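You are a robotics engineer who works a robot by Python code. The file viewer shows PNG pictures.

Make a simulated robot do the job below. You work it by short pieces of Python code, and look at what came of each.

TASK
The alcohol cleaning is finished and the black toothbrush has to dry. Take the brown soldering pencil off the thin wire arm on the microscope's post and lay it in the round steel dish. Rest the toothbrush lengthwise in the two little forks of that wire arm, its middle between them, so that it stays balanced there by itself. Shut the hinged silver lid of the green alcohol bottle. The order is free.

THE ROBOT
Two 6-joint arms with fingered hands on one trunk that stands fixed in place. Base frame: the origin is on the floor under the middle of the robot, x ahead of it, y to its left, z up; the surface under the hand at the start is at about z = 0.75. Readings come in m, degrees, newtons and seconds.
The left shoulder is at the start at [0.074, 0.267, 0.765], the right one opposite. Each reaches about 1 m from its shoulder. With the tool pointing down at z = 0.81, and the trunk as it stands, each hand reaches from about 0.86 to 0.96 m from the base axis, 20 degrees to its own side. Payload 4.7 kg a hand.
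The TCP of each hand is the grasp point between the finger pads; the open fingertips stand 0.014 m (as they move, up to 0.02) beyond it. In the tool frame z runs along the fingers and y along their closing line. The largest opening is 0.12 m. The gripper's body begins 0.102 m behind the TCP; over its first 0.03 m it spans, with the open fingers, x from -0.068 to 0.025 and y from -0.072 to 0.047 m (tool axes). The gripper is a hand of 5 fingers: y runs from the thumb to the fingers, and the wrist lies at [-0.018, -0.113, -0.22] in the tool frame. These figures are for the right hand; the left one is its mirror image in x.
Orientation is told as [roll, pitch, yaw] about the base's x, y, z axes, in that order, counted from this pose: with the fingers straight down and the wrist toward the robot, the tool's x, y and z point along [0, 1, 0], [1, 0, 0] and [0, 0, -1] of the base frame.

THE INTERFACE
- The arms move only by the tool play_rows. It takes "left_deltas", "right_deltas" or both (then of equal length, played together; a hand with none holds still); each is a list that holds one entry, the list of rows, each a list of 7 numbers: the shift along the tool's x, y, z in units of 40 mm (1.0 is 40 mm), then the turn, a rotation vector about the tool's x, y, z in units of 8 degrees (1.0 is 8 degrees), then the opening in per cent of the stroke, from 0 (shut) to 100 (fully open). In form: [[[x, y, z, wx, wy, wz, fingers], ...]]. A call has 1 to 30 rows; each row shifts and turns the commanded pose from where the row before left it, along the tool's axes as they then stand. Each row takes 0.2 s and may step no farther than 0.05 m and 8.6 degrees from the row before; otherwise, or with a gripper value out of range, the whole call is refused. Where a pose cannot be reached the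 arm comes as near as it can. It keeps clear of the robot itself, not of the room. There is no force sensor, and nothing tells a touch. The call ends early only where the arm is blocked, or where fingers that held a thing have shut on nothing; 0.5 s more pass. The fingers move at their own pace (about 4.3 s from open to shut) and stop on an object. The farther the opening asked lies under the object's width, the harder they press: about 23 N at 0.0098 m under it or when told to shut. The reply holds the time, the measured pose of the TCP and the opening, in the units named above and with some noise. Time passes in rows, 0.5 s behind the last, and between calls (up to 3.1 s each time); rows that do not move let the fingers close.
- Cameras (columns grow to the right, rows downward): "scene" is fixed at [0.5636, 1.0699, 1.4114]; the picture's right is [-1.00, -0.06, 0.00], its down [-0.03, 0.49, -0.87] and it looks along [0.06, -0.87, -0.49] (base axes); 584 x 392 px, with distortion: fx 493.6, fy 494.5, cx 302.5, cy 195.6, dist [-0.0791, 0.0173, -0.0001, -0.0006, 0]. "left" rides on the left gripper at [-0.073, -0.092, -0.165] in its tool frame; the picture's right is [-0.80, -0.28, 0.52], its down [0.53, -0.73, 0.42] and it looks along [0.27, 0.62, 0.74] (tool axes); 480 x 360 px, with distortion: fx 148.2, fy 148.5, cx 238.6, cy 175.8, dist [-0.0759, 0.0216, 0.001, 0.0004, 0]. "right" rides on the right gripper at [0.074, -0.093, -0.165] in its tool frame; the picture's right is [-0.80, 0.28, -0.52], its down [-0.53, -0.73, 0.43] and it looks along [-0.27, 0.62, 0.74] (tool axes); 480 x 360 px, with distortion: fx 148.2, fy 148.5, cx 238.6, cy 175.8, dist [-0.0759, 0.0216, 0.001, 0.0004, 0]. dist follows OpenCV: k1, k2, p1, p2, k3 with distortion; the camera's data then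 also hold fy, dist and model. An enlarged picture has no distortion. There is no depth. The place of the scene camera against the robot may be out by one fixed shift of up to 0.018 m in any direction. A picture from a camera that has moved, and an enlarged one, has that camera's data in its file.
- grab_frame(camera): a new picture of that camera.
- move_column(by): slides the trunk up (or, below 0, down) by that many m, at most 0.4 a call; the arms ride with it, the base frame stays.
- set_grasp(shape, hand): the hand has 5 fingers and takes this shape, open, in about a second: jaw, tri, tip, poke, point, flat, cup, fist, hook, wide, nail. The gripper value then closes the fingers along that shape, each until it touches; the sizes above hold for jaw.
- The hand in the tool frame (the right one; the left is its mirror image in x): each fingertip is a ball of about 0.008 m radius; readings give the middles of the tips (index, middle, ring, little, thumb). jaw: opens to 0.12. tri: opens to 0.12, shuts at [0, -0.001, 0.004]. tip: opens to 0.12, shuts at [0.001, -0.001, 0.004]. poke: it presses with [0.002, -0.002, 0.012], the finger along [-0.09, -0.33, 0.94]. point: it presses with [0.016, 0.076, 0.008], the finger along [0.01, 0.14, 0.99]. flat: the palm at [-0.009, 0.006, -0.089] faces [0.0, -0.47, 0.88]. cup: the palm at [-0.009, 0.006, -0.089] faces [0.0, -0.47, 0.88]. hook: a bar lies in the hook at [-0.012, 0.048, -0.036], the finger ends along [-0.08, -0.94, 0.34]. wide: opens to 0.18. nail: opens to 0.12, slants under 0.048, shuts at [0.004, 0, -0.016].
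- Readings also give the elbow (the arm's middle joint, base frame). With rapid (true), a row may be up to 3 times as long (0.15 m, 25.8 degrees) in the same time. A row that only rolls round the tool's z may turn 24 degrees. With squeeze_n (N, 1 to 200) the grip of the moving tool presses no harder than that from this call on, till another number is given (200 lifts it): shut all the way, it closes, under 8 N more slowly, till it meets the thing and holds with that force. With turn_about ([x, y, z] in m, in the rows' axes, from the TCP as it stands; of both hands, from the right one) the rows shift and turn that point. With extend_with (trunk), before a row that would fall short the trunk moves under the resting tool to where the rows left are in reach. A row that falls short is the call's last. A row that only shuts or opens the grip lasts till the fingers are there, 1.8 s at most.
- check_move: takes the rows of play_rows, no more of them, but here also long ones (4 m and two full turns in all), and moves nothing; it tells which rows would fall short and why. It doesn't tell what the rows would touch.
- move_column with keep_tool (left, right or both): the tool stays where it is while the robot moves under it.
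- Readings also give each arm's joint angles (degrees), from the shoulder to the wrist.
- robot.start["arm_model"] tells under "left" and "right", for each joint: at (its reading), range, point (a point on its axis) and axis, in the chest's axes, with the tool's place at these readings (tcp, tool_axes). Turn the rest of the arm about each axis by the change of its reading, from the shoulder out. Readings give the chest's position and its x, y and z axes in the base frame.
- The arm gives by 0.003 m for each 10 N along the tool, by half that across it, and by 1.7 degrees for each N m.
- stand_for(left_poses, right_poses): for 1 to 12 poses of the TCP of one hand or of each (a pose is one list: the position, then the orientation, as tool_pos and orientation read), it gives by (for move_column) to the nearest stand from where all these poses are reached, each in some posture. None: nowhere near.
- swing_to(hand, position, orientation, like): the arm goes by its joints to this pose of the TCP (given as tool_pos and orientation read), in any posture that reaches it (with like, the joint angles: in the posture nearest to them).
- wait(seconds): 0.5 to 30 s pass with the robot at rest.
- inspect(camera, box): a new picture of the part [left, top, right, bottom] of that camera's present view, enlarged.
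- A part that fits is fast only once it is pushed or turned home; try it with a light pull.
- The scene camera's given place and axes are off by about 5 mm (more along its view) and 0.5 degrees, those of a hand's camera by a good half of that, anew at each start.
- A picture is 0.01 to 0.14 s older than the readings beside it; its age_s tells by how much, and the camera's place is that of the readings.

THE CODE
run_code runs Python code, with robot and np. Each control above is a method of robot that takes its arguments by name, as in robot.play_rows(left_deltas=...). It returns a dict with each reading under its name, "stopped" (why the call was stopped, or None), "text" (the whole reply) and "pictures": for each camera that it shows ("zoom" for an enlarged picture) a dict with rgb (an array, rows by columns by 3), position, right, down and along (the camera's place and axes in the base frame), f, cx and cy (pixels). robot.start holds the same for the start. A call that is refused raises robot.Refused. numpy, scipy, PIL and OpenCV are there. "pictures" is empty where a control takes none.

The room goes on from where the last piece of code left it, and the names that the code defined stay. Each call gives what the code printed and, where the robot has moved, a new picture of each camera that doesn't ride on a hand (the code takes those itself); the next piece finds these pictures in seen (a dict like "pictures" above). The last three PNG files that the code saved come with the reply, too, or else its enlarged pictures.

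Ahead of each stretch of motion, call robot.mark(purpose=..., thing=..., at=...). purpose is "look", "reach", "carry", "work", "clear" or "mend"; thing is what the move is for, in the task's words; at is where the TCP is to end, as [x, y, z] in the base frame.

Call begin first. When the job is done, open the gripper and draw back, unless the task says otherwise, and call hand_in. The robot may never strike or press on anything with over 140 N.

Request:
begin()

```text
The code runs in /workdir/runs/start0.
time_s: 0.0
left_tool_pos: [0.4468, 0.5378, 1.0617]
left_orientation: [0.1, -0.1, 0.0]
left_gripper_width: 0.1195
left_shape: jaw
left_fingertips: [[-0.0073, 0.0675, 0.0039], [0.0129, 0.0689, 0.0048], [0.0332, 0.0687, -0.0007], [0.0508, 0.0672, -0.0213], [-0.0005, -0.0692, 0.0029]]
left_joint angles: [12.1, 146.5, 0.0, 73.3, 147.5, -78.4, -5.9]
left_elbow: [0.051, 0.5026, 1.1234]
right_tool_pos: [0.7095, 0.0115, 1.061]
right_orientation: [-0.1, 0.1, 0.0]
right_gripper_width: 0.1198
right_shape: jaw
right_fingertips: [[0.0066, 0.068, 0.0044], [-0.013, 0.0673, 0.0046], [-0.0329, 0.0694, 0.0], [-0.051, 0.0666, -0.0228], [0.0006, -0.0692, 0.0026]]
right_joint angles: [123.2, 9.8, 0.0, 31.6, 14.1, -114.0, 24.0]
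right_elbow: [0.4257, -0.1277, 1.0268]
trunk travel left (down, up): [-0.241, 0.699]
chest position: [0.001, 0.0018, 0.7631]
chest axes: [[1.0, 0.0, -0.0034], [0.0, 1.0, -0.0022], [0.0034, 0.0022, 1.0]]
at 0 s; pictures: scene
```

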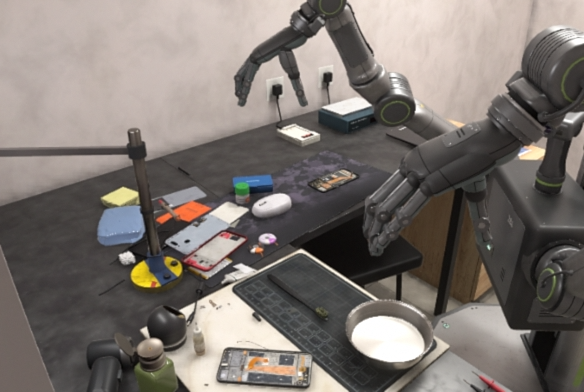

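```python
from PIL import Image
import json
print(robot.start.keys())
print(robot.start['text'])
print(json.dumps(robot.start['arm_model'],default=lambda o:np.array(o).tolist()))
def save(p,name,scale=1):
    im=Image.fromarray(np.array(p['rgb']).astype(np.uint8))
    if scale!=1: im=im.resize((int(im.width*scale),int(im.height*scale)),Image.LANCZOS)
    im.save(name)
P0={}
for c in ['scene','left','right']:
    r=robot.grab_frame(camera=c)
    p=r['pictures'][c]
    P0[c]=p
    print({k:v for k,v in p.items() if k!='rgb'})
    save(p,c+'0.png',2.5)
```

```text
dict_keys(['stopped', 'text', 'time_s', 'left_tool_pos', 'left_orientation', 'left_gripper_width', 'left_shape', 'left_fingertips', 'left_joint angles', 'left_elbow', 'right_tool_pos', 'right_orientation', 'right_gripper_width', 'right_shape', 'right_fingertips', 'right_joint angles', 'right_elbow', 'trunk travel left (down, up)', 'chest position', 'chest axes', 'pictures', 'arm_model'])
time_s: 0.0
left_tool_pos: [0.4468, 0.5378, 1.0617]
left_orientation: [0.1, -0.1, 0.0]
left_gripper_width: 0.1195
left_shape: jaw
left_fingertips: [[-0.0073, 0.0675, 0.0039], [0.0129, 0.0689, 0.0048], [0.0332, 0.0687, -0.0007], [0.0508, 0.0672, -0.0213], [-0.0005, -0.0692, 0.0029]]
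left_joint angles: [12.1, 146.5, 0.0, 73.3, 147.5, -78.4, -5.9]
left_elbow: [0.051, 0.5026, 1.1234]
right_tool_pos: [0.7095, 0.0115, 1.061]
right_orientation: [-0.1, 0.1, 0.0]
right_gripper_width: 0.1198
right_shape: jaw
right_fingertips: [[0.0066, 0.068, 0.0044], [-0.013, 0.0673, 0.0046], [-0.0329, 0.0694, 0.0], [-0.051, 0.0666, -0.0228], [0.0006, -0.0692, 0.0026]]
right_joint angles: [123.2, 9.8, 0.0, 31.6, 14.1, -114.0, 24.0]
right_elbow: [0.4257, -0.1277, 1.0268]
trunk travel left (down, up): [-0.241, 0.699]
chest position: [0.001, 0.0018, 0.7631]
chest axes: [[1.0, 0.0, -0.0034], [0.0, 1.0, -0.0022], [0.0034, 0.0022, 1.0]]
{"left": {"at": [12.12, 146.47, 0.0, 73.27, 147.49, -78.4, -5.93], "range": [[-66.0, 170.0], [-23.0, 147.0], [0.0, 0.0], [2.0, 144.0], [-164.0, 164.0], [-115.0, 115.0], [-172.0, 172.0]], "point": [[0.0674, 0.1896, 0.001], [0.0721, 0.265, 0.0016], [0.0547, 0.3361, 0.1068], [0.0458, 0.4998, 0.3587], [0.126, 0.528, 0.4273], [0.3248, 0.5502, 0.523], [0.3581, 0.5503, 0.4793]], "axis": [[0.001, -0.9547, -0.2976], [0.977, -0.0625, 0.2038], [0.0, 0.0, 0.0], [0.1644, 0.8297, -0.5335], [-0.8965, -0.0999, -0.4315], [0.0824, -0.9949, 0.059], [-0.6066, -0.0031, 0.795]], "slides": [false, false, false, false, false, false, false], "tcp": [0.4395, 0.5332, 0.3033], "tool_axes": [[-0.0003, 1.0, 0.0037], [1.0, 0.0003, 0.006], [0.006, 0.0037, -1.0]]}, "right": {"at": [123.22, 9.8, 0.0, 31.56, 14.14, -113.98, 24.0], "range": [[-66.0, 170.0], [-23.0, 147.0], [0.0, 0.0], [2.0, 144.0], [-164.0, 164.0], [-115.0, 115.0], [-172.0, 172.0]], "point": [[0.0674, -0.193, 0.0001], [0.086, -0.2584, 0.0331], [0.192, -0.2222, 0.0951], [0.4216, -0.1299, 0.2658], [0.4944, -0.0934, 0.3386], [0.5869, -0.0116, 0.5228], [0.6203, -0.0114, 0.479]], "axis": [[-0.001, -0.956, 0.2934], [0.5506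, -0.2455, -0.7979], [0.0, 0.0, 0.0], [0.1063, -0.9274, 0.3587], [0.4174, 0.369, 0.8305], [0.3236, -0.9143, 0.2436], [0.6063, 0.0027, -0.7952]], "slides": [false, false, false, false, false, false, false], "tcp": [0.7016, 0.007, 0.3031], "tool_axes": [[-0.0001, 1.0, 0.0033], [1.0, 0.0001, 0.0056], [0.0056, 0.0033, -1.0]]}}
{'position': array([0.5636, 1.0699, 1.4114]), 'right': array([-0.9979, -0.0642,  0.    ]), 'down': array([-0.0314,  0.4885, -0.872 ]), 'along': array([ 0.056 , -0.8702, -0.4895]), 'f': 493.6, 'cx': 302.5, 'cy': 195.6, 'fy': 494.5, 'dist': array([-0.0791,  0.0173, -0.0001, -0.0006,  0.    ]), 'model': 'radial', 'age_s': 0.071}
{'position': array([0.3552, 0.4649, 1.2264]), 'right': array([-0.2789, -0.8046, -0.5241]), 'down': array([-0.7325,  0.5312, -0.4257]), 'along': array([ 0.6211,  0.2652, -0.7375]), 'f': 148.2, 'cx': 238.6, 'cy': 175.8, 'fy': 148.5, 'dist': array([-0.0759,  0.0216,  0.001 ,  0.0004,  0.    ]), 'model': 'radial', 'age_s': 0.042}
{'position': array([0.6163, 0.085 , 1.2252]), 'right': array([ 0.2802, -0.8033,  0.5255]), 'down': array([-0.7331, -0.5325, -0.4232]), 'along': array([ 0.6198, -0.2667, -0.738 ]), 'f': 148.2, 'cx': 238.6, 'cy': 175.8, 'fy': 148.5, 'dist': array([-0.0759,  0.0216,  0.001 ,  0.0004,  0.    ]), 'model': 'radial', 'age_s': 0.038}
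at 0 s; pictures: scene0.png, left0.png, right0.png
```

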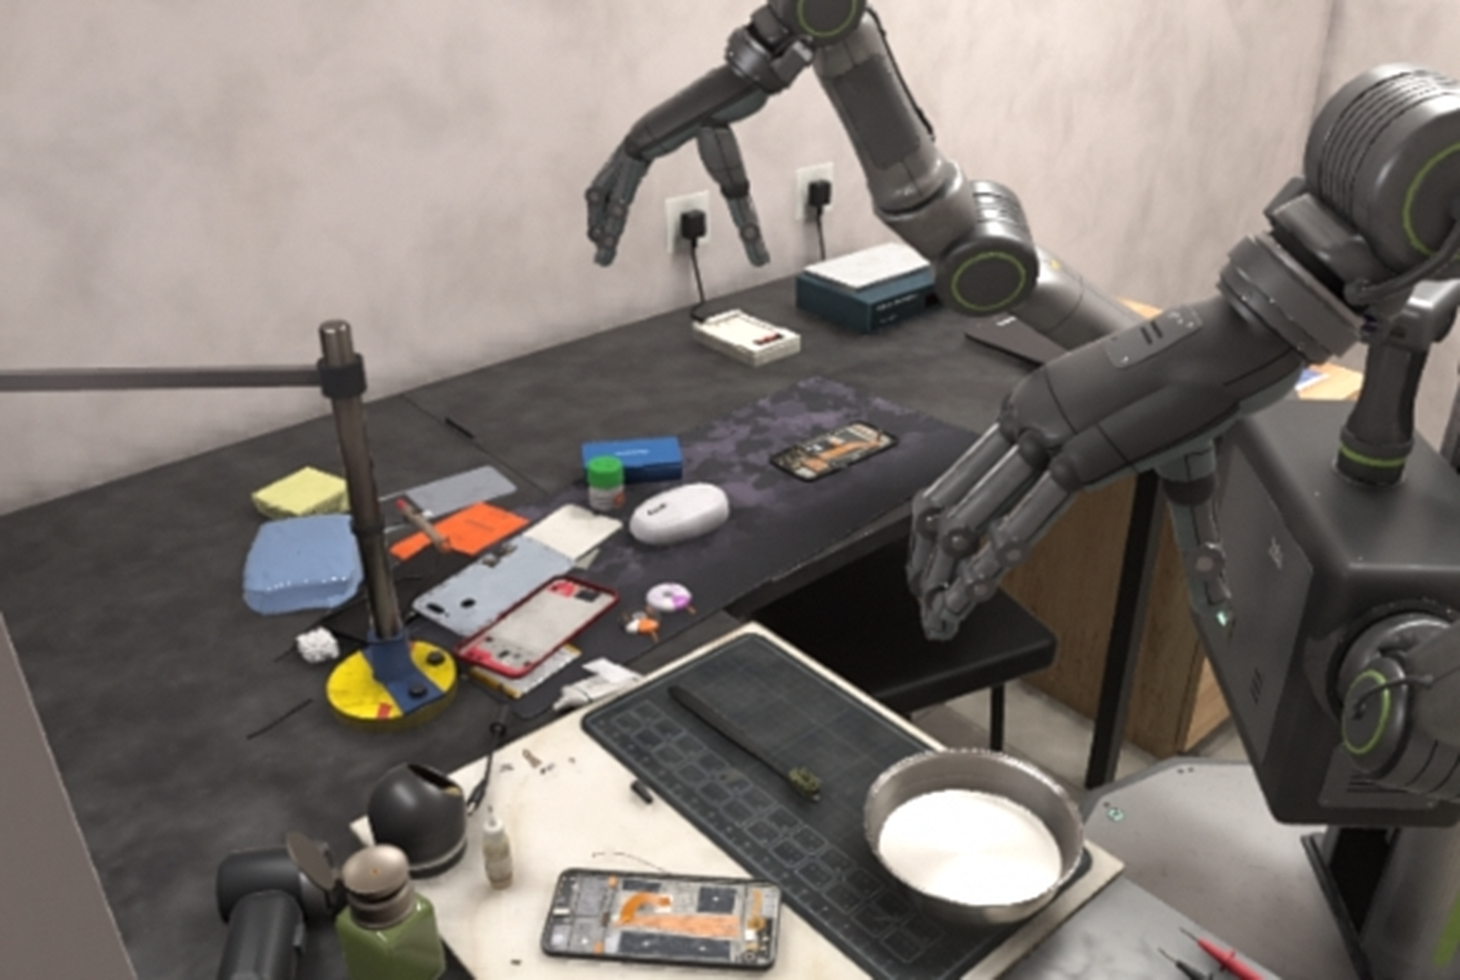

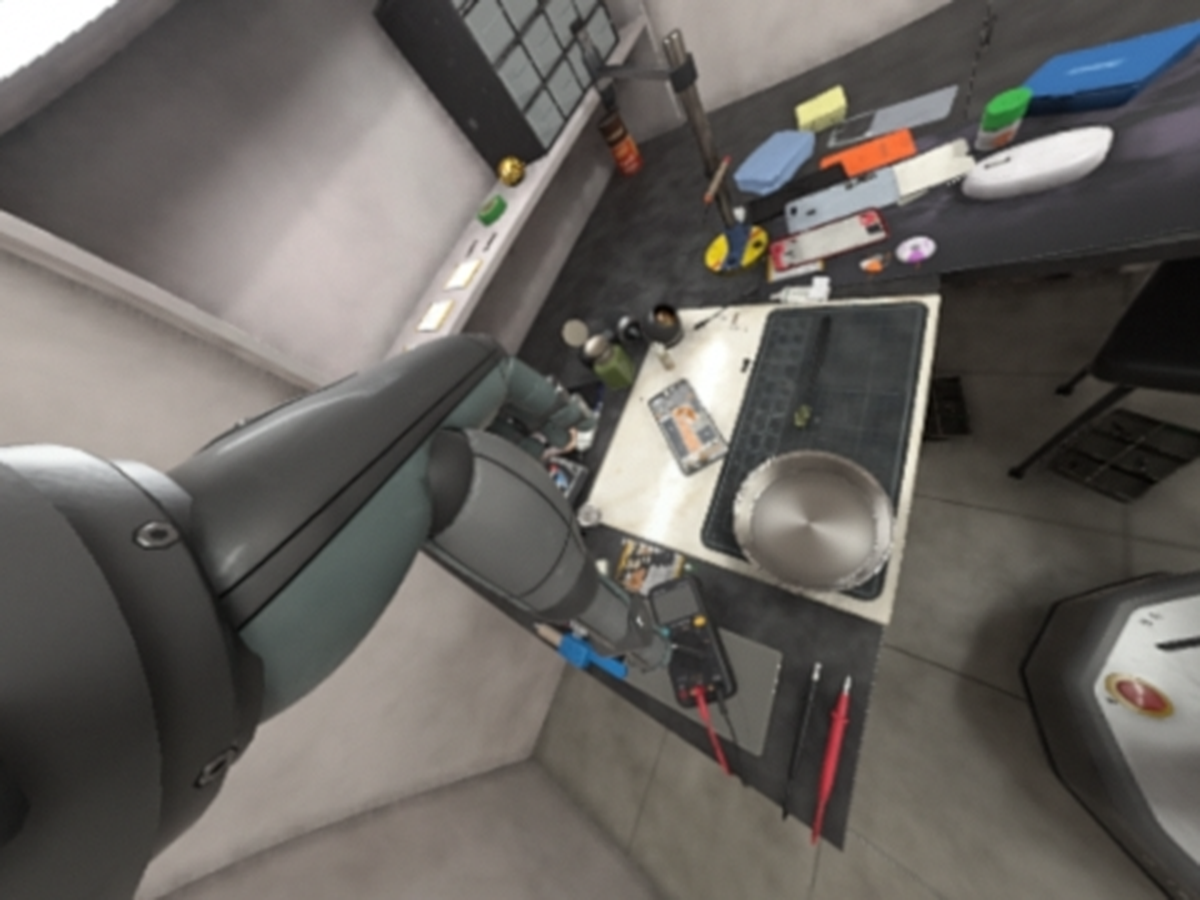

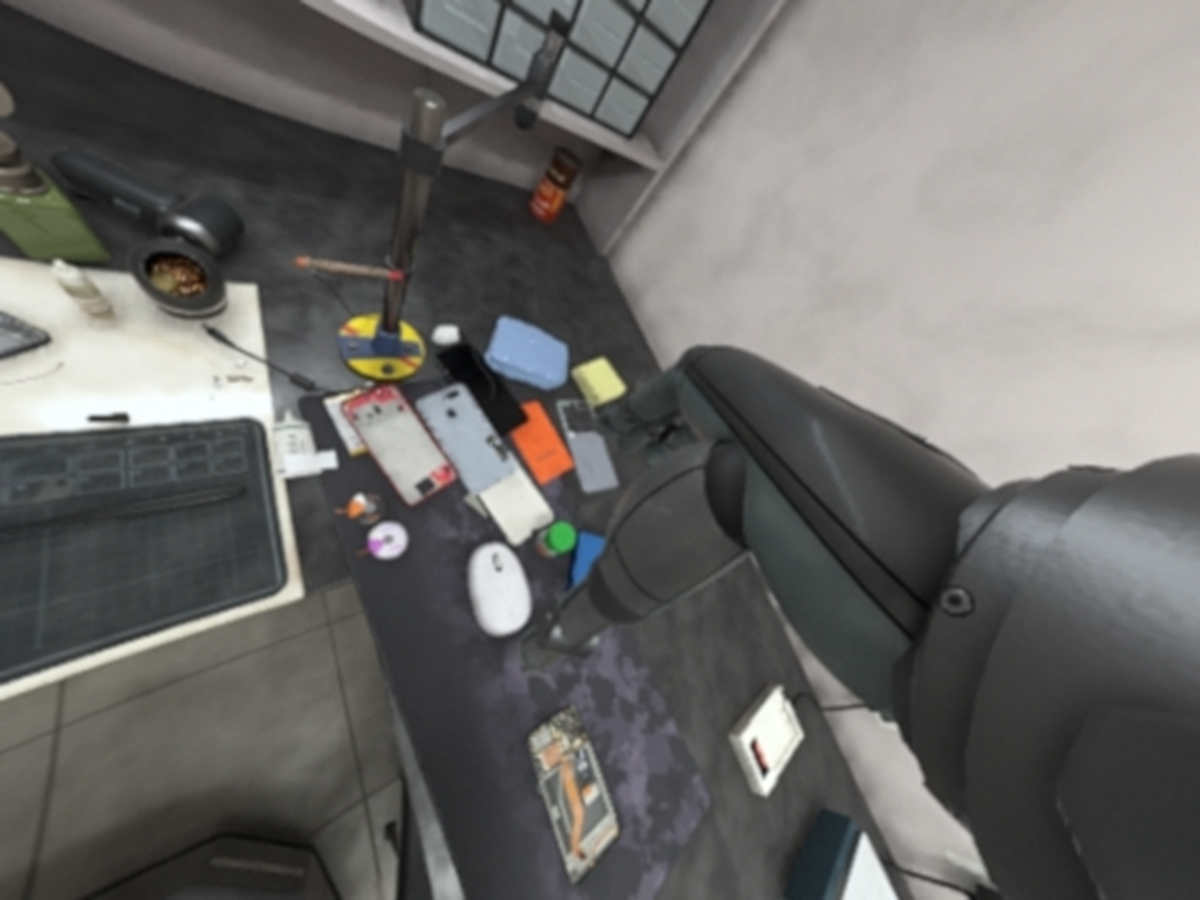

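```python
Z={}
def zoom(cam,box,name,scale=1):
    r=robot.inspect(camera=cam,box=box)
    p=r['pictures']['zoom']
    Z[name]=p
    save(p,name+'.png',scale)
    print(name,np.array(p['rgb']).shape,{k:v for k,v in p.items() if k!='rgb'})
    return p
zoom('scene',[125,180,205,240],'s_arm',2)
zoom('right',[105,85,185,145],'r_arm',2)
zoom('left',[260,50,320,95],'l_arm',2);
```

```text
s_arm (391, 584, 3) {'position': array([0.5636, 1.0699, 1.4114]), 'right': array([-0.9979, -0.0642,  0.    ]), 'down': array([-0.0314,  0.4885, -0.872 ]), 'along': array([ 0.056 , -0.8702, -0.4895]), 'f': 3191.6, 'cx': 1187.6, 'cy': 101.7, 'age_s': 0.071}
r_arm (358, 480, 3) {'position': array([0.6163, 0.085 , 1.2252]), 'right': array([ 0.2802, -0.8033,  0.5255]), 'down': array([-0.7331, -0.5325, -0.4232]), 'along': array([ 0.6198, -0.2667, -0.738 ]), 'f': 802.2, 'cx': 774.1, 'cy': 526.5, 'age_s': 0.038}
l_arm (358, 480, 3) {'position': array([0.3552, 0.4649, 1.2264]), 'right': array([-0.2789, -0.8046, -0.5241]), 'down': array([-0.7325,  0.5312, -0.4257]), 'along': array([ 0.6211,  0.2652, -0.7375]), 'f': 1040.8, 'cx': -140.8, 'cy': 939.2, 'age_s': 0.042}
at 0 s; pictures: s_arm.png, r_arm.png, l_arm.png
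```

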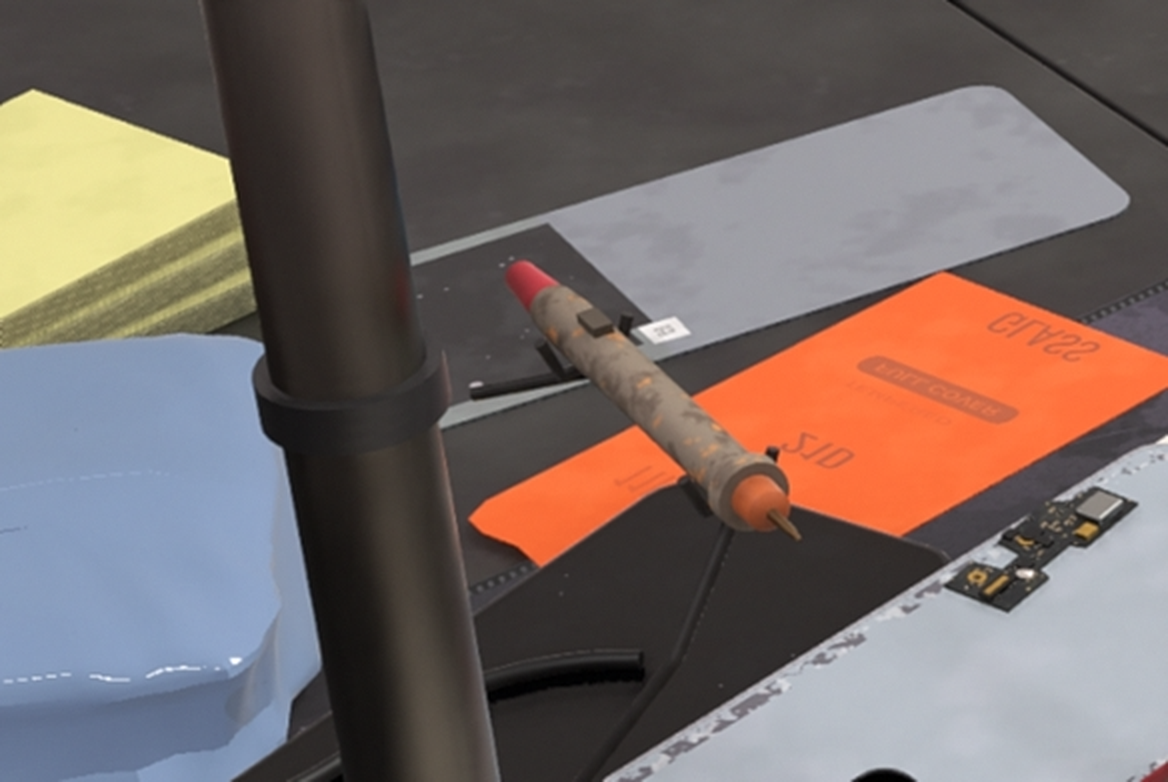

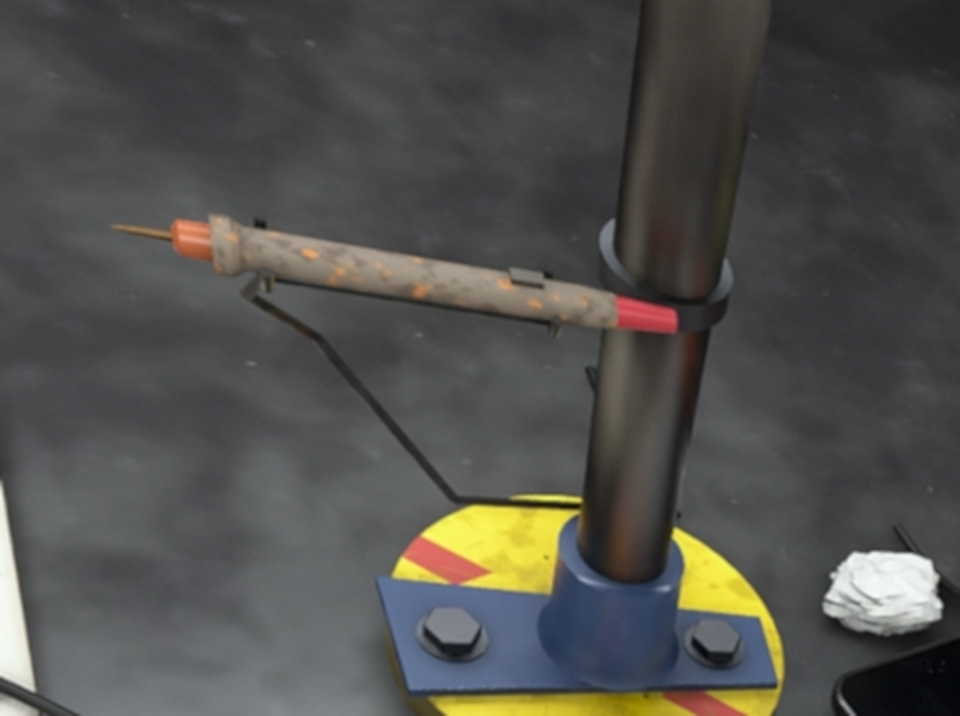

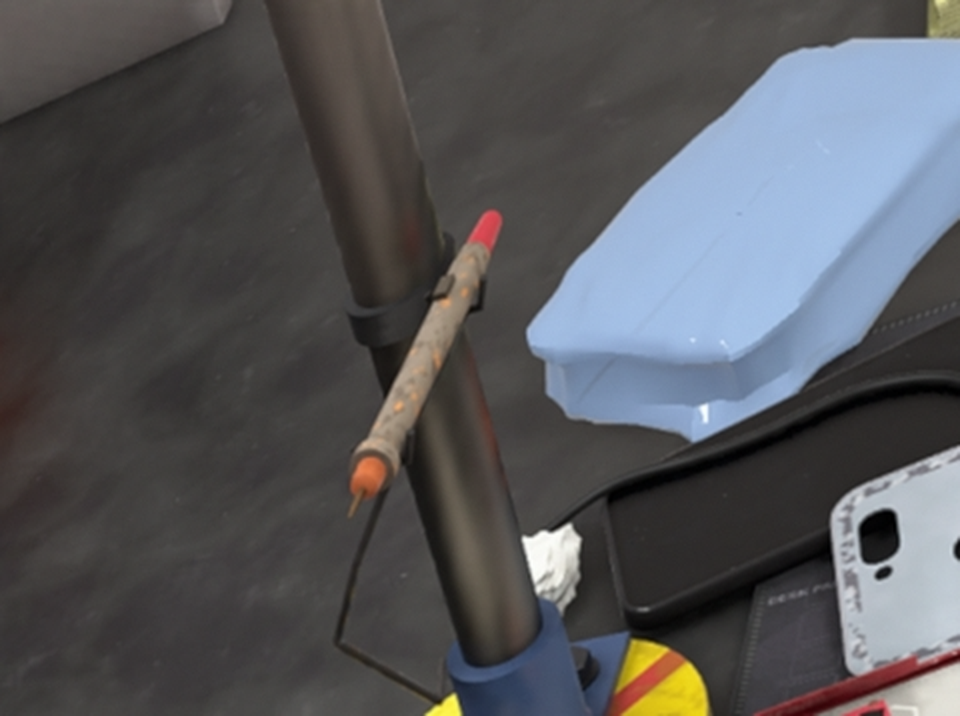

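```python
import cv2
from scipy.spatial.transform import Rotation as Rot
np.set_printoptions(precision=4,suppress=True)
def ray(p,uv,scale=1):
    u=(uv[0]+0.5)/scale-0.5; v=(uv[1]+0.5)/scale-0.5
    f=p['f']; fy=p.get('fy',f)
    if 'dist' in p and p['dist'] is not None:
        K=np.array([[f,0,p['cx']],[0,fy,p['cy']],[0,0,1.]])
        xy=cv2.undistortPointsIter(np.array([[[u,v]]],float),K,np.array(p['dist'],float),None,None,(3,100,1e-9))[0,0]
    else: xy=[(u-p['cx'])/f,(v-p['cy'])/fy]
    d=np.array(p['right'])*xy[0]+np.array(p['down'])*xy[1]+np.array(p['along'])
    return np.array(p['position'],float),d/np.linalg.norm(d)
def proj(p,X,scale=1):
    X=np.atleast_2d(np.array(X,float))-np.array(p['position'])
    c=np.stack([X@np.array(p['right']),X@np.array(p['down']),X@np.array(p['along'])],1)
    x=c[:,0]/c[:,2];y=c[:,1]/c[:,2]
    if 'dist' in p and p['dist'] is not None:
        k1,k2,p1,p2,k3=p['dist'];r2=x*x+y*y;s=1+k1*r2+k2*r2*r2+k3*r2**3
        x,y=x*s+2*p1*x*y+p2*(r2+2*x*x),y*s+p1*(r2+2*y*y)+2*p2*x*y
    uv=np.stack([p['f']*x+p['cx'],p.get('fy',p['f'])*y+p['cy']],1)
    return ((uv+0.5)*scale-0.5).squeeze()
def tri(rays):
    A=np.zeros((3,3));b=np.zeros(3)
    for o,d in rays:
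        M=np.eye(3)-np.outer(d,d);A+=M;b+=M@o
    X=np.linalg.solve(A,b)
    return X,[np.round((np.eye(3)-np.outer(d,d))@(o-X)*1000,1) for o,d in rays]
def onz(r,z):
    o,d=r;return o+d*(z-o[2])/d[2]
for n,a,b,c in [('tip',(800,539),(112,228),(350,517)),('redend',(518,270),(677,320),(492,216)),('orange front',(774,517),(172,236),(361,493)),('button',(595,317),(527,274),(441,286))]:
    rs=[ray(Z['s_arm'],a,2),ray(Z['r_arm'],b,2),ray(Z['l_arm'],c,2)]
    print(n,tri(rs),tri(rs[1:]))
zoom('scene',[255,262,345,330],'s_br',2)
zoom('left',[295,115,355,180],'l_br',2)
zoom('right',[0,170,110,240],'r_br',2);
```

```text
tip (array([0.8429, 0.3076, 0.9238]), [array([-3.2,  1.4, -3.9]), array([ 0.6, -1.2, -0.4]), array([ 2.6, -0.2,  4.3])]) (array([0.844 , 0.3064, 0.9264]), [array([-1.4, -1. , -1.8]), array([1.4, 1. , 1.8])])
redend (array([0.9066, 0.2355, 0.9249]), [array([-2.4,  1.4, -4.1]), array([ 0.3, -0.9, -0.2]), array([ 2.1, -0.5,  4.3])]) (array([0.9064, 0.2346, 0.9281]), [array([-1.2, -0.9, -1.6]), array([1.2, 0.9, 1.6])])
orange front (array([0.8488, 0.3015, 0.9235]), [array([-3.5,  1.3, -4. ]), array([ 1. , -1.3, -0.2]), array([2.5, 0.1, 4.2])]) (array([0.8505, 0.3005, 0.9258]), [array([-1.3, -0.9, -1.6]), array([1.3, 0.9, 1.6])])
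button (array([0.8873, 0.2578, 0.93  ]), [array([-2.9,  1.2, -3.9]), array([ 0.6, -1.2, -0.1]), array([2.2, 0. , 4.1])]) (array([0.8884, 0.2569, 0.9323]), [array([-1.2, -0.9, -1.6]), array([1.2, 0.9, 1.6])])
s_br (391, 584, 3) {'position': array([0.5636, 1.0699, 1.4114]), 'right': array([-0.9979, -0.0642,  0.    ]), 'down': array([-0.0314,  0.4885, -0.872 ]), 'along': array([ 0.056 , -0.8702, -0.4895]), 'f': 2815.4, 'cx': 306.0, 'cy': -378.7, 'age_s': 0.071}
l_br (358, 480, 3) {'position': array([0.3552, 0.4649, 1.2264]), 'right': array([-0.2789, -0.8046, -0.5241]), 'down': array([-0.7325,  0.5312, -0.4257]), 'along': array([ 0.6211,  0.2652, -0.7375]), 'f': 777.3, 'cx': -230.8, 'cy': 335.7, 'age_s': 0.042}
r_br (358, 480, 3) {'position': array([0.6163, 0.085 , 1.2252]), 'right': array([ 0.2802, -0.8033,  0.5255]), 'down': array([-0.7331, -0.5325, -0.4232]), 'along': array([ 0.6198, -0.2667, -0.738 ]), 'f': 623.0, 'cx': 1048.7, 'cy': 49.3, 'age_s': 0.038}
at 0 s; pictures: s_br.png, l_br.png, r_br.png
```

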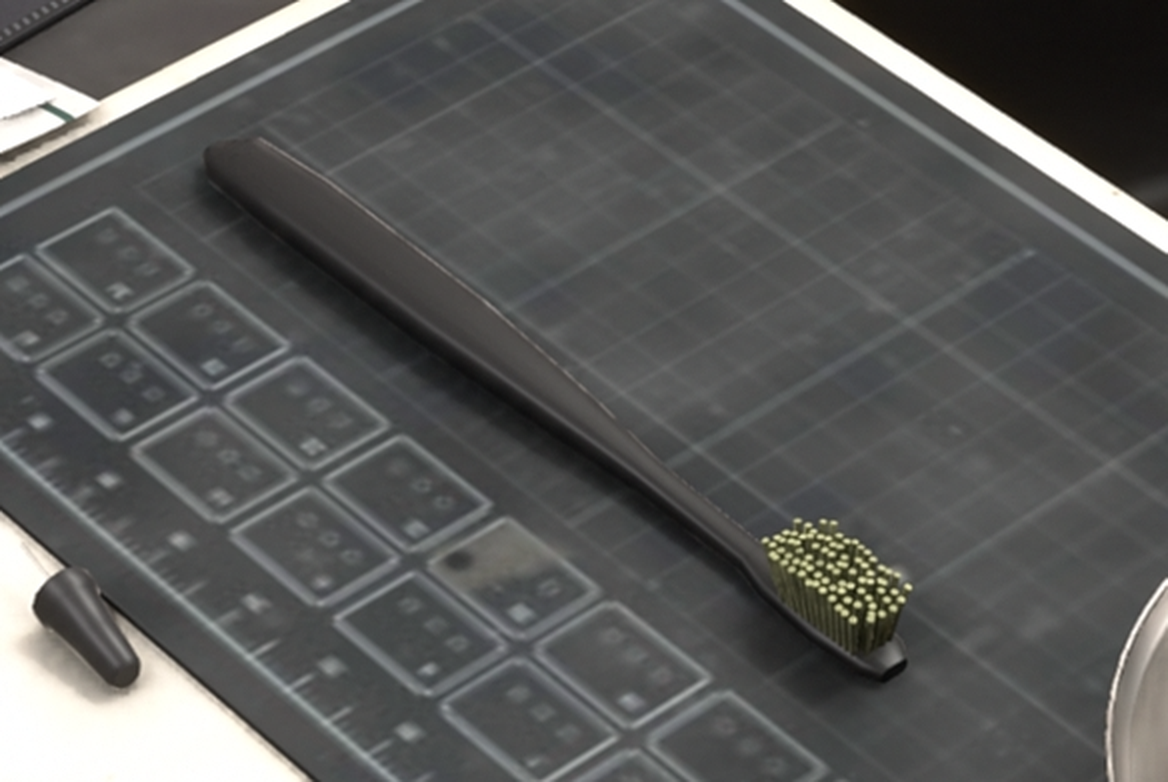

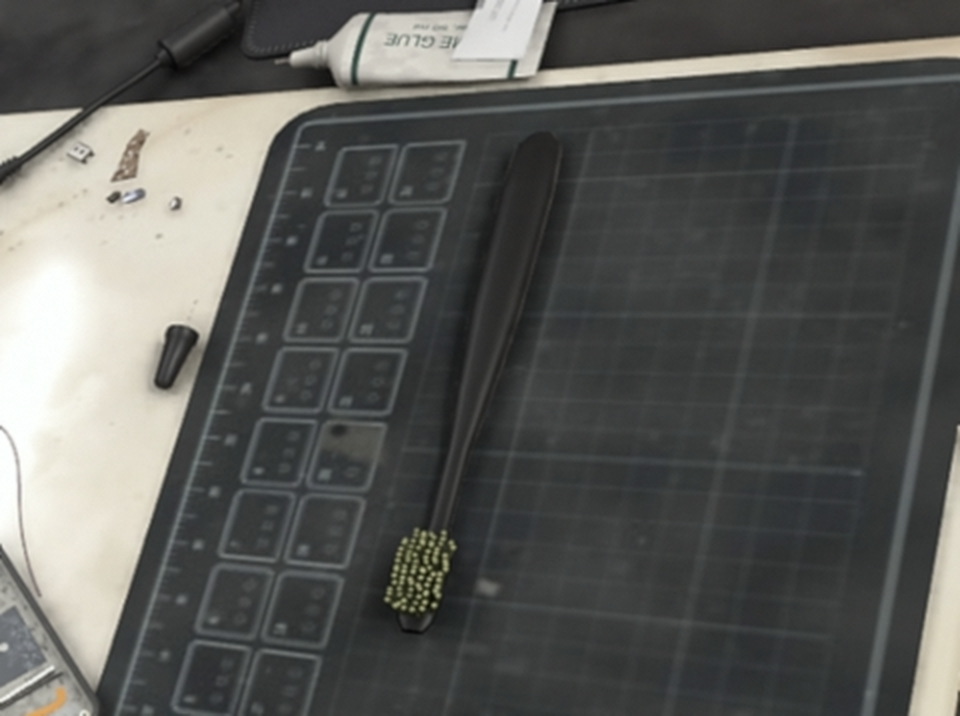

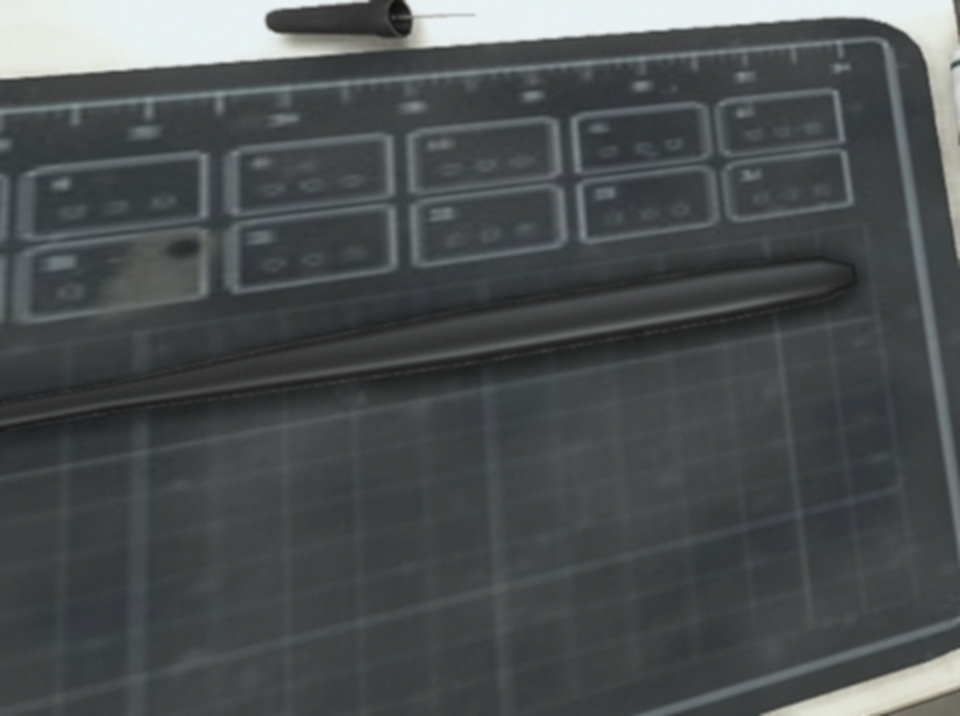

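```python
zoom('scene',[100,322,195,392],'s_bo',2)
zoom('left',[212,118,272,163],'l_bo',2)
zoom('right',[0,25,70,115],'r_bo',2);
```

```text
s_bo (391, 584, 3) {'position': array([0.5636, 1.0699, 1.4114]), 'right': array([-0.9979, -0.0642,  0.    ]), 'down': array([-0.0314,  0.4885, -0.872 ]), 'along': array([ 0.056 , -0.8702, -0.4895]), 'f': 2619.5, 'cx': 1130.0, 'cy': -675.5, 'age_s': 0.071}
l_bo (358, 480, 3) {'position': array([0.3552, 0.4649, 1.2264]), 'right': array([-0.2789, -0.8046, -0.5241]), 'down': array([-0.7325,  0.5312, -0.4257]), 'along': array([ 0.6211,  0.2652, -0.7375]), 'f': 1158.5, 'cx': 212.8, 'cy': 458.4, 'age_s': 0.042}
r_bo (358, 480, 3) {'position': array([0.6163, 0.085 , 1.2252]), 'right': array([ 0.2802, -0.8033,  0.5255]), 'down': array([-0.7331, -0.5325, -0.4232]), 'along': array([ 0.6198, -0.2667, -0.738 ]), 'f': 552.7, 'cx': 1034.7, 'cy': 594.9, 'age_s': 0.038}
at 0 s; pictures: s_bo.png, l_bo.png, r_bo.png
```

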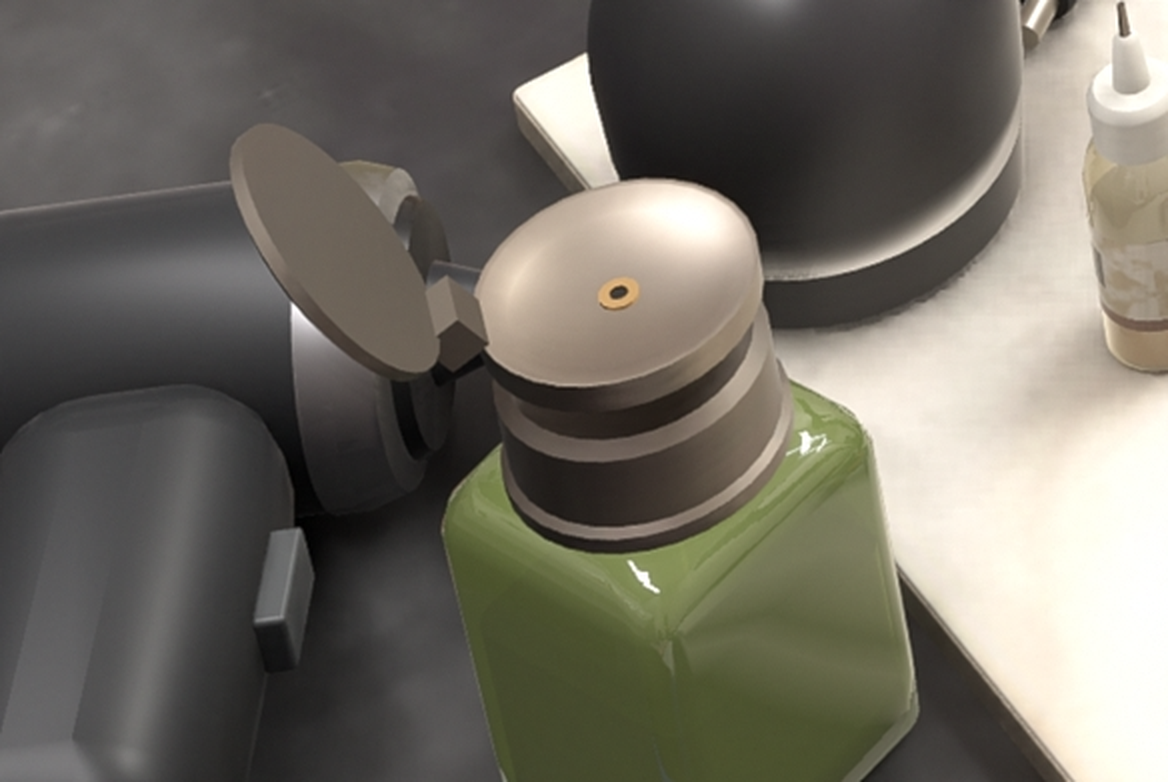

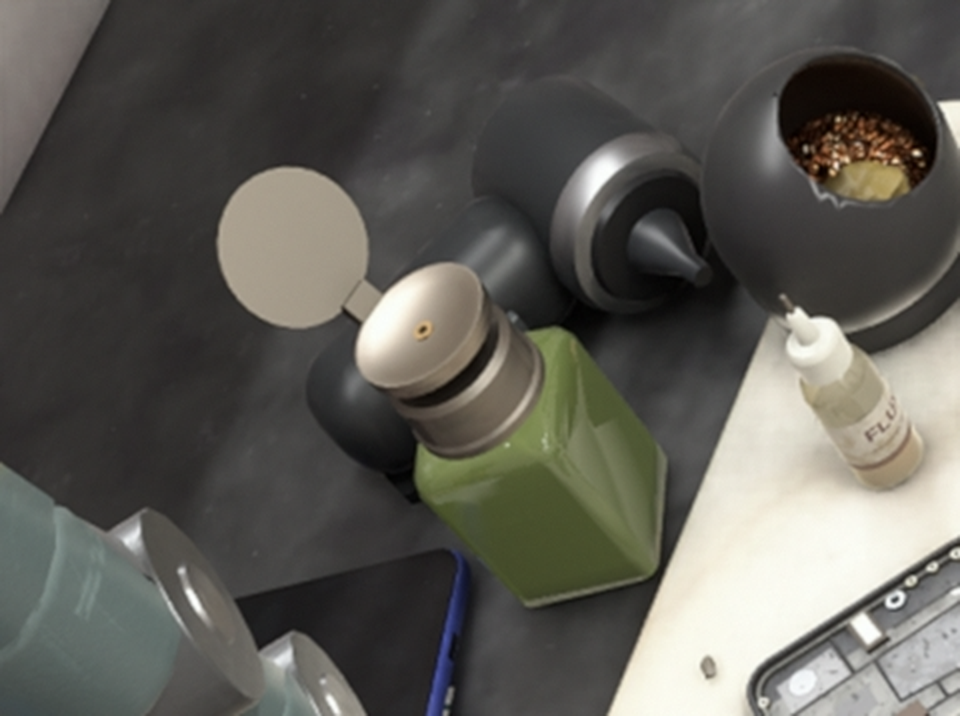

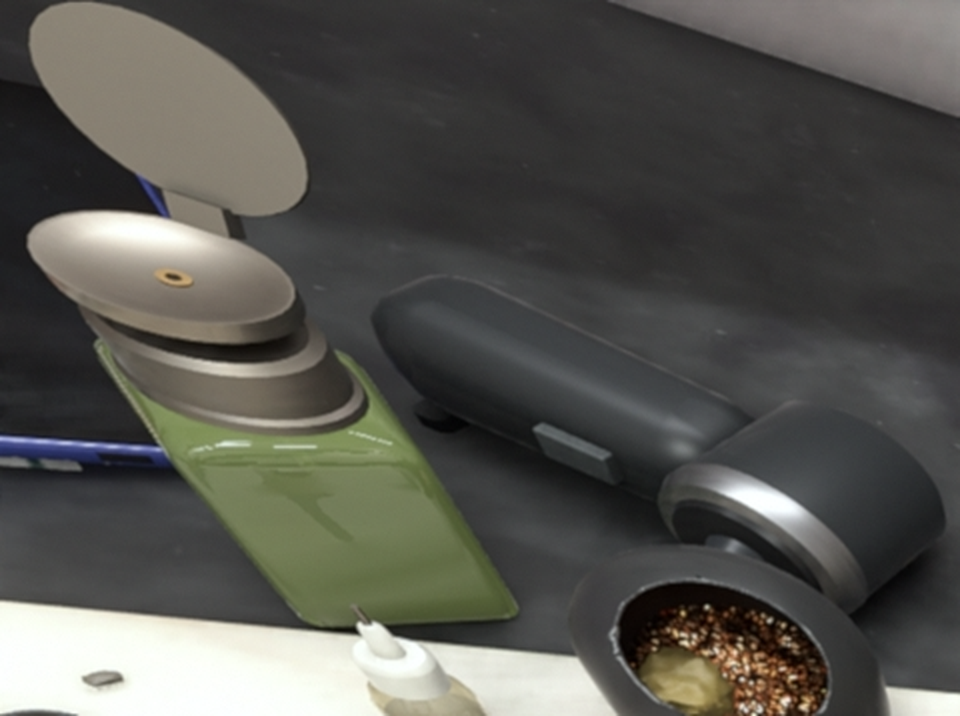

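```python
zoom('scene',[335,290,455,380],'s_di',2)
zoom('left',[280,170,370,250],'l_di',2)
zoom('scene',[0,110,220,300],'s_post',2);
```

```text
s_di (391, 584, 3) {'position': array([0.5636, 1.0699, 1.4114]), 'right': array([-0.9979, -0.0642,  0.    ]), 'down': array([-0.0314,  0.4885, -0.872 ]), 'along': array([ 0.056 , -0.8702, -0.4895]), 'f': 2077.9, 'cx': -104.0, 'cy': -398.1, 'age_s': 0.071}
l_di (358, 480, 3) {'position': array([0.3552, 0.4649, 1.2264]), 'right': array([-0.2789, -0.8046, -0.5241]), 'down': array([-0.7325,  0.5312, -0.4257]), 'along': array([ 0.6211,  0.2652, -0.7375]), 'f': 627.4, 'cx': -143.1, 'cy': 26.4, 'age_s': 0.042}
s_post (391, 584, 3) {'position': array([0.5636, 1.0699, 1.4114]), 'right': array([-0.9979, -0.0642,  0.    ]), 'down': array([-0.0314,  0.4885, -0.872 ]), 'along': array([ 0.056 , -0.8702, -0.4895]), 'f': 987.7, 'cx': 633.5, 'cy': 176.1, 'age_s': 0.071}
at 0 s; pictures: s_di.png, l_di.png, s_post.png
```

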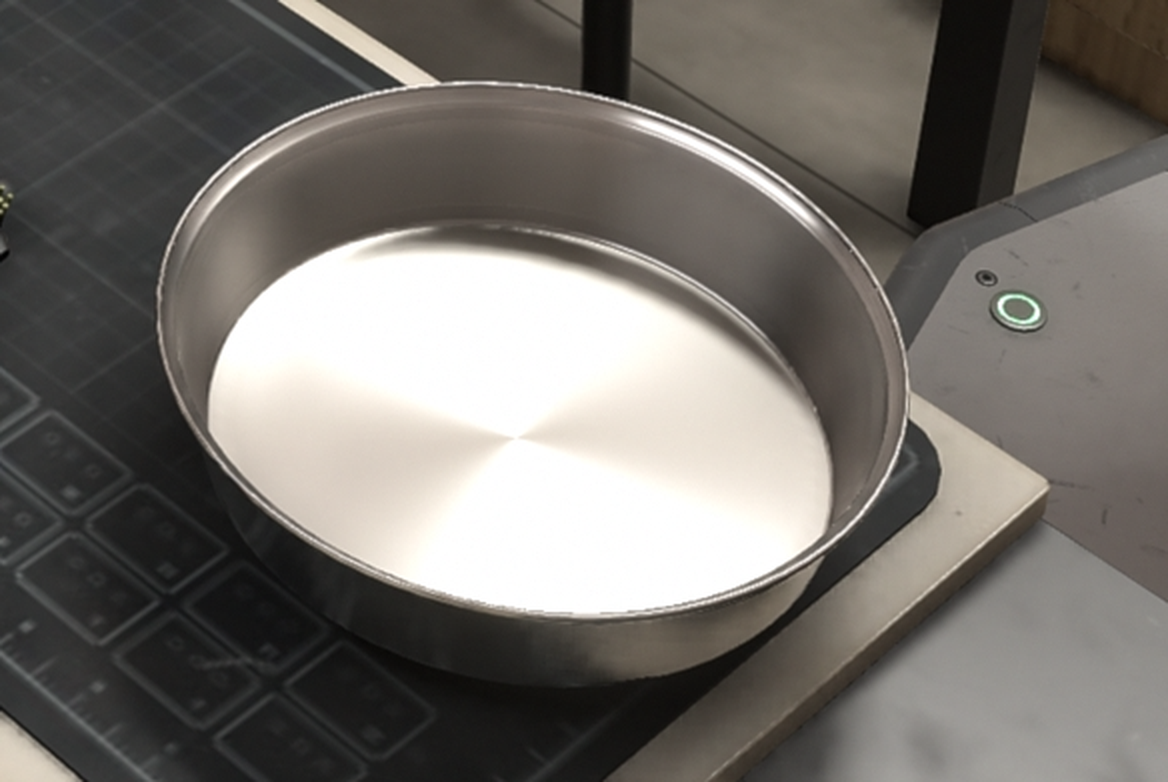

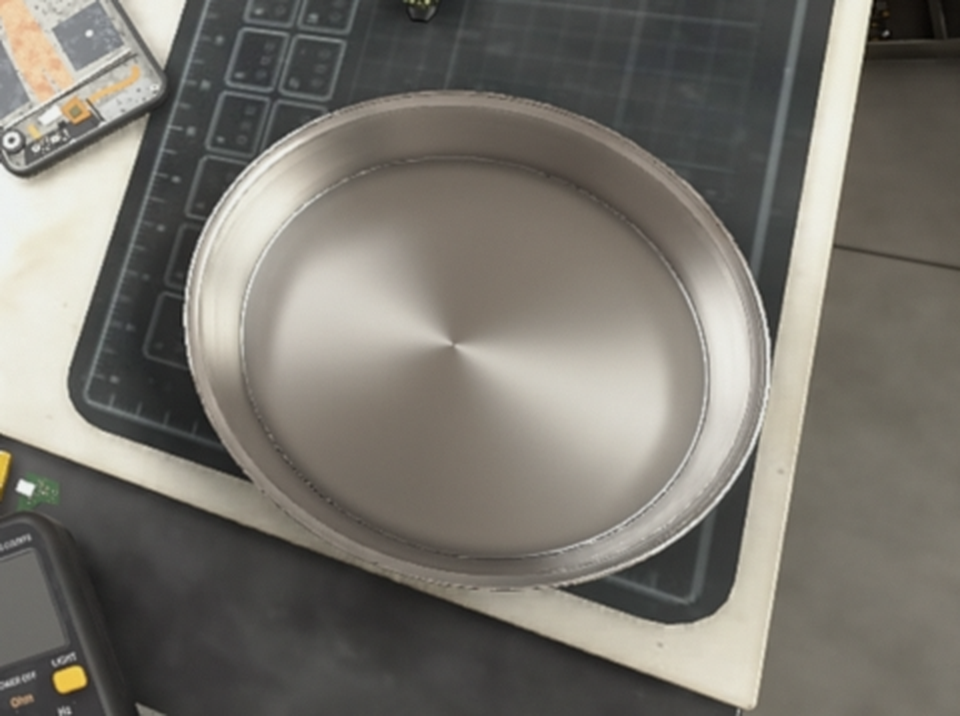

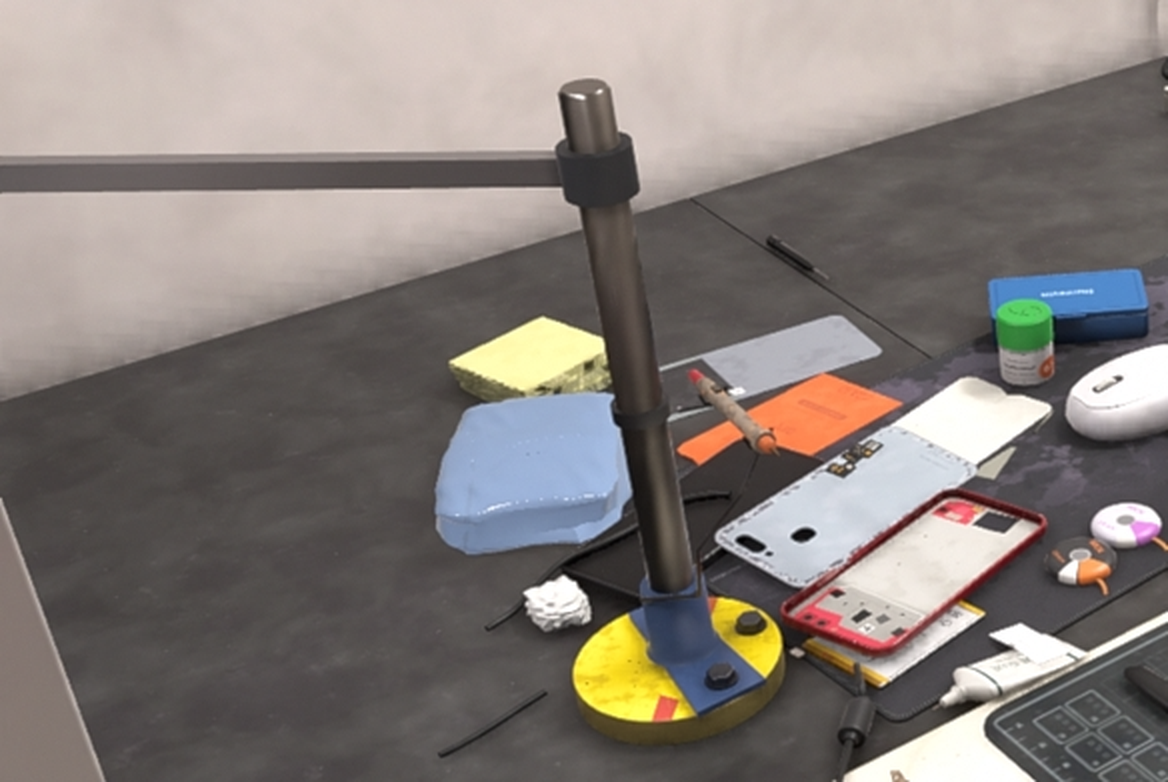

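```python
zoom('scene',[150,195,190,225],'s_arm2',2)
zoom('right',[115,97,167,120],'r_arm2',2.5)
zoom('left',[274,58,302,86],'l_arm2',2.5);
```

```text
s_arm2 (391, 584, 3) {'position': array([0.5636, 1.0699, 1.4114]), 'right': array([-0.9979, -0.0642,  0.    ]), 'down': array([-0.0314,  0.4885, -0.872 ]), 'along': array([ 0.056 , -0.8702, -0.4895]), 'f': 6401.6, 'cx': 2020.2, 'cy': 7.8, 'age_s': 0.071}
r_arm2 (358, 480, 3) {'position': array([0.6163, 0.085 , 1.2252]), 'right': array([ 0.2802, -0.8033,  0.5255]), 'down': array([-0.7331, -0.5325, -0.4232]), 'along': array([ 0.6198, -0.2667, -0.738 ]), 'f': 1231.2, 'cx': 1092.3, 'cy': 765.5, 'age_s': 0.038}
l_arm2 (358, 480, 3) {'position': array([0.3552, 0.4649, 1.2264]), 'right': array([-0.2789, -0.8046, -0.5241]), 'down': array([-0.7325,  0.5312, -0.4257]), 'along': array([ 0.6211,  0.2652, -0.7375]), 'f': 1682.1, 'cx': -346.5, 'cy': 1409.1, 'age_s': 0.042}
at 0 s; pictures: s_arm2.png, r_arm2.png, l_arm2.png
```

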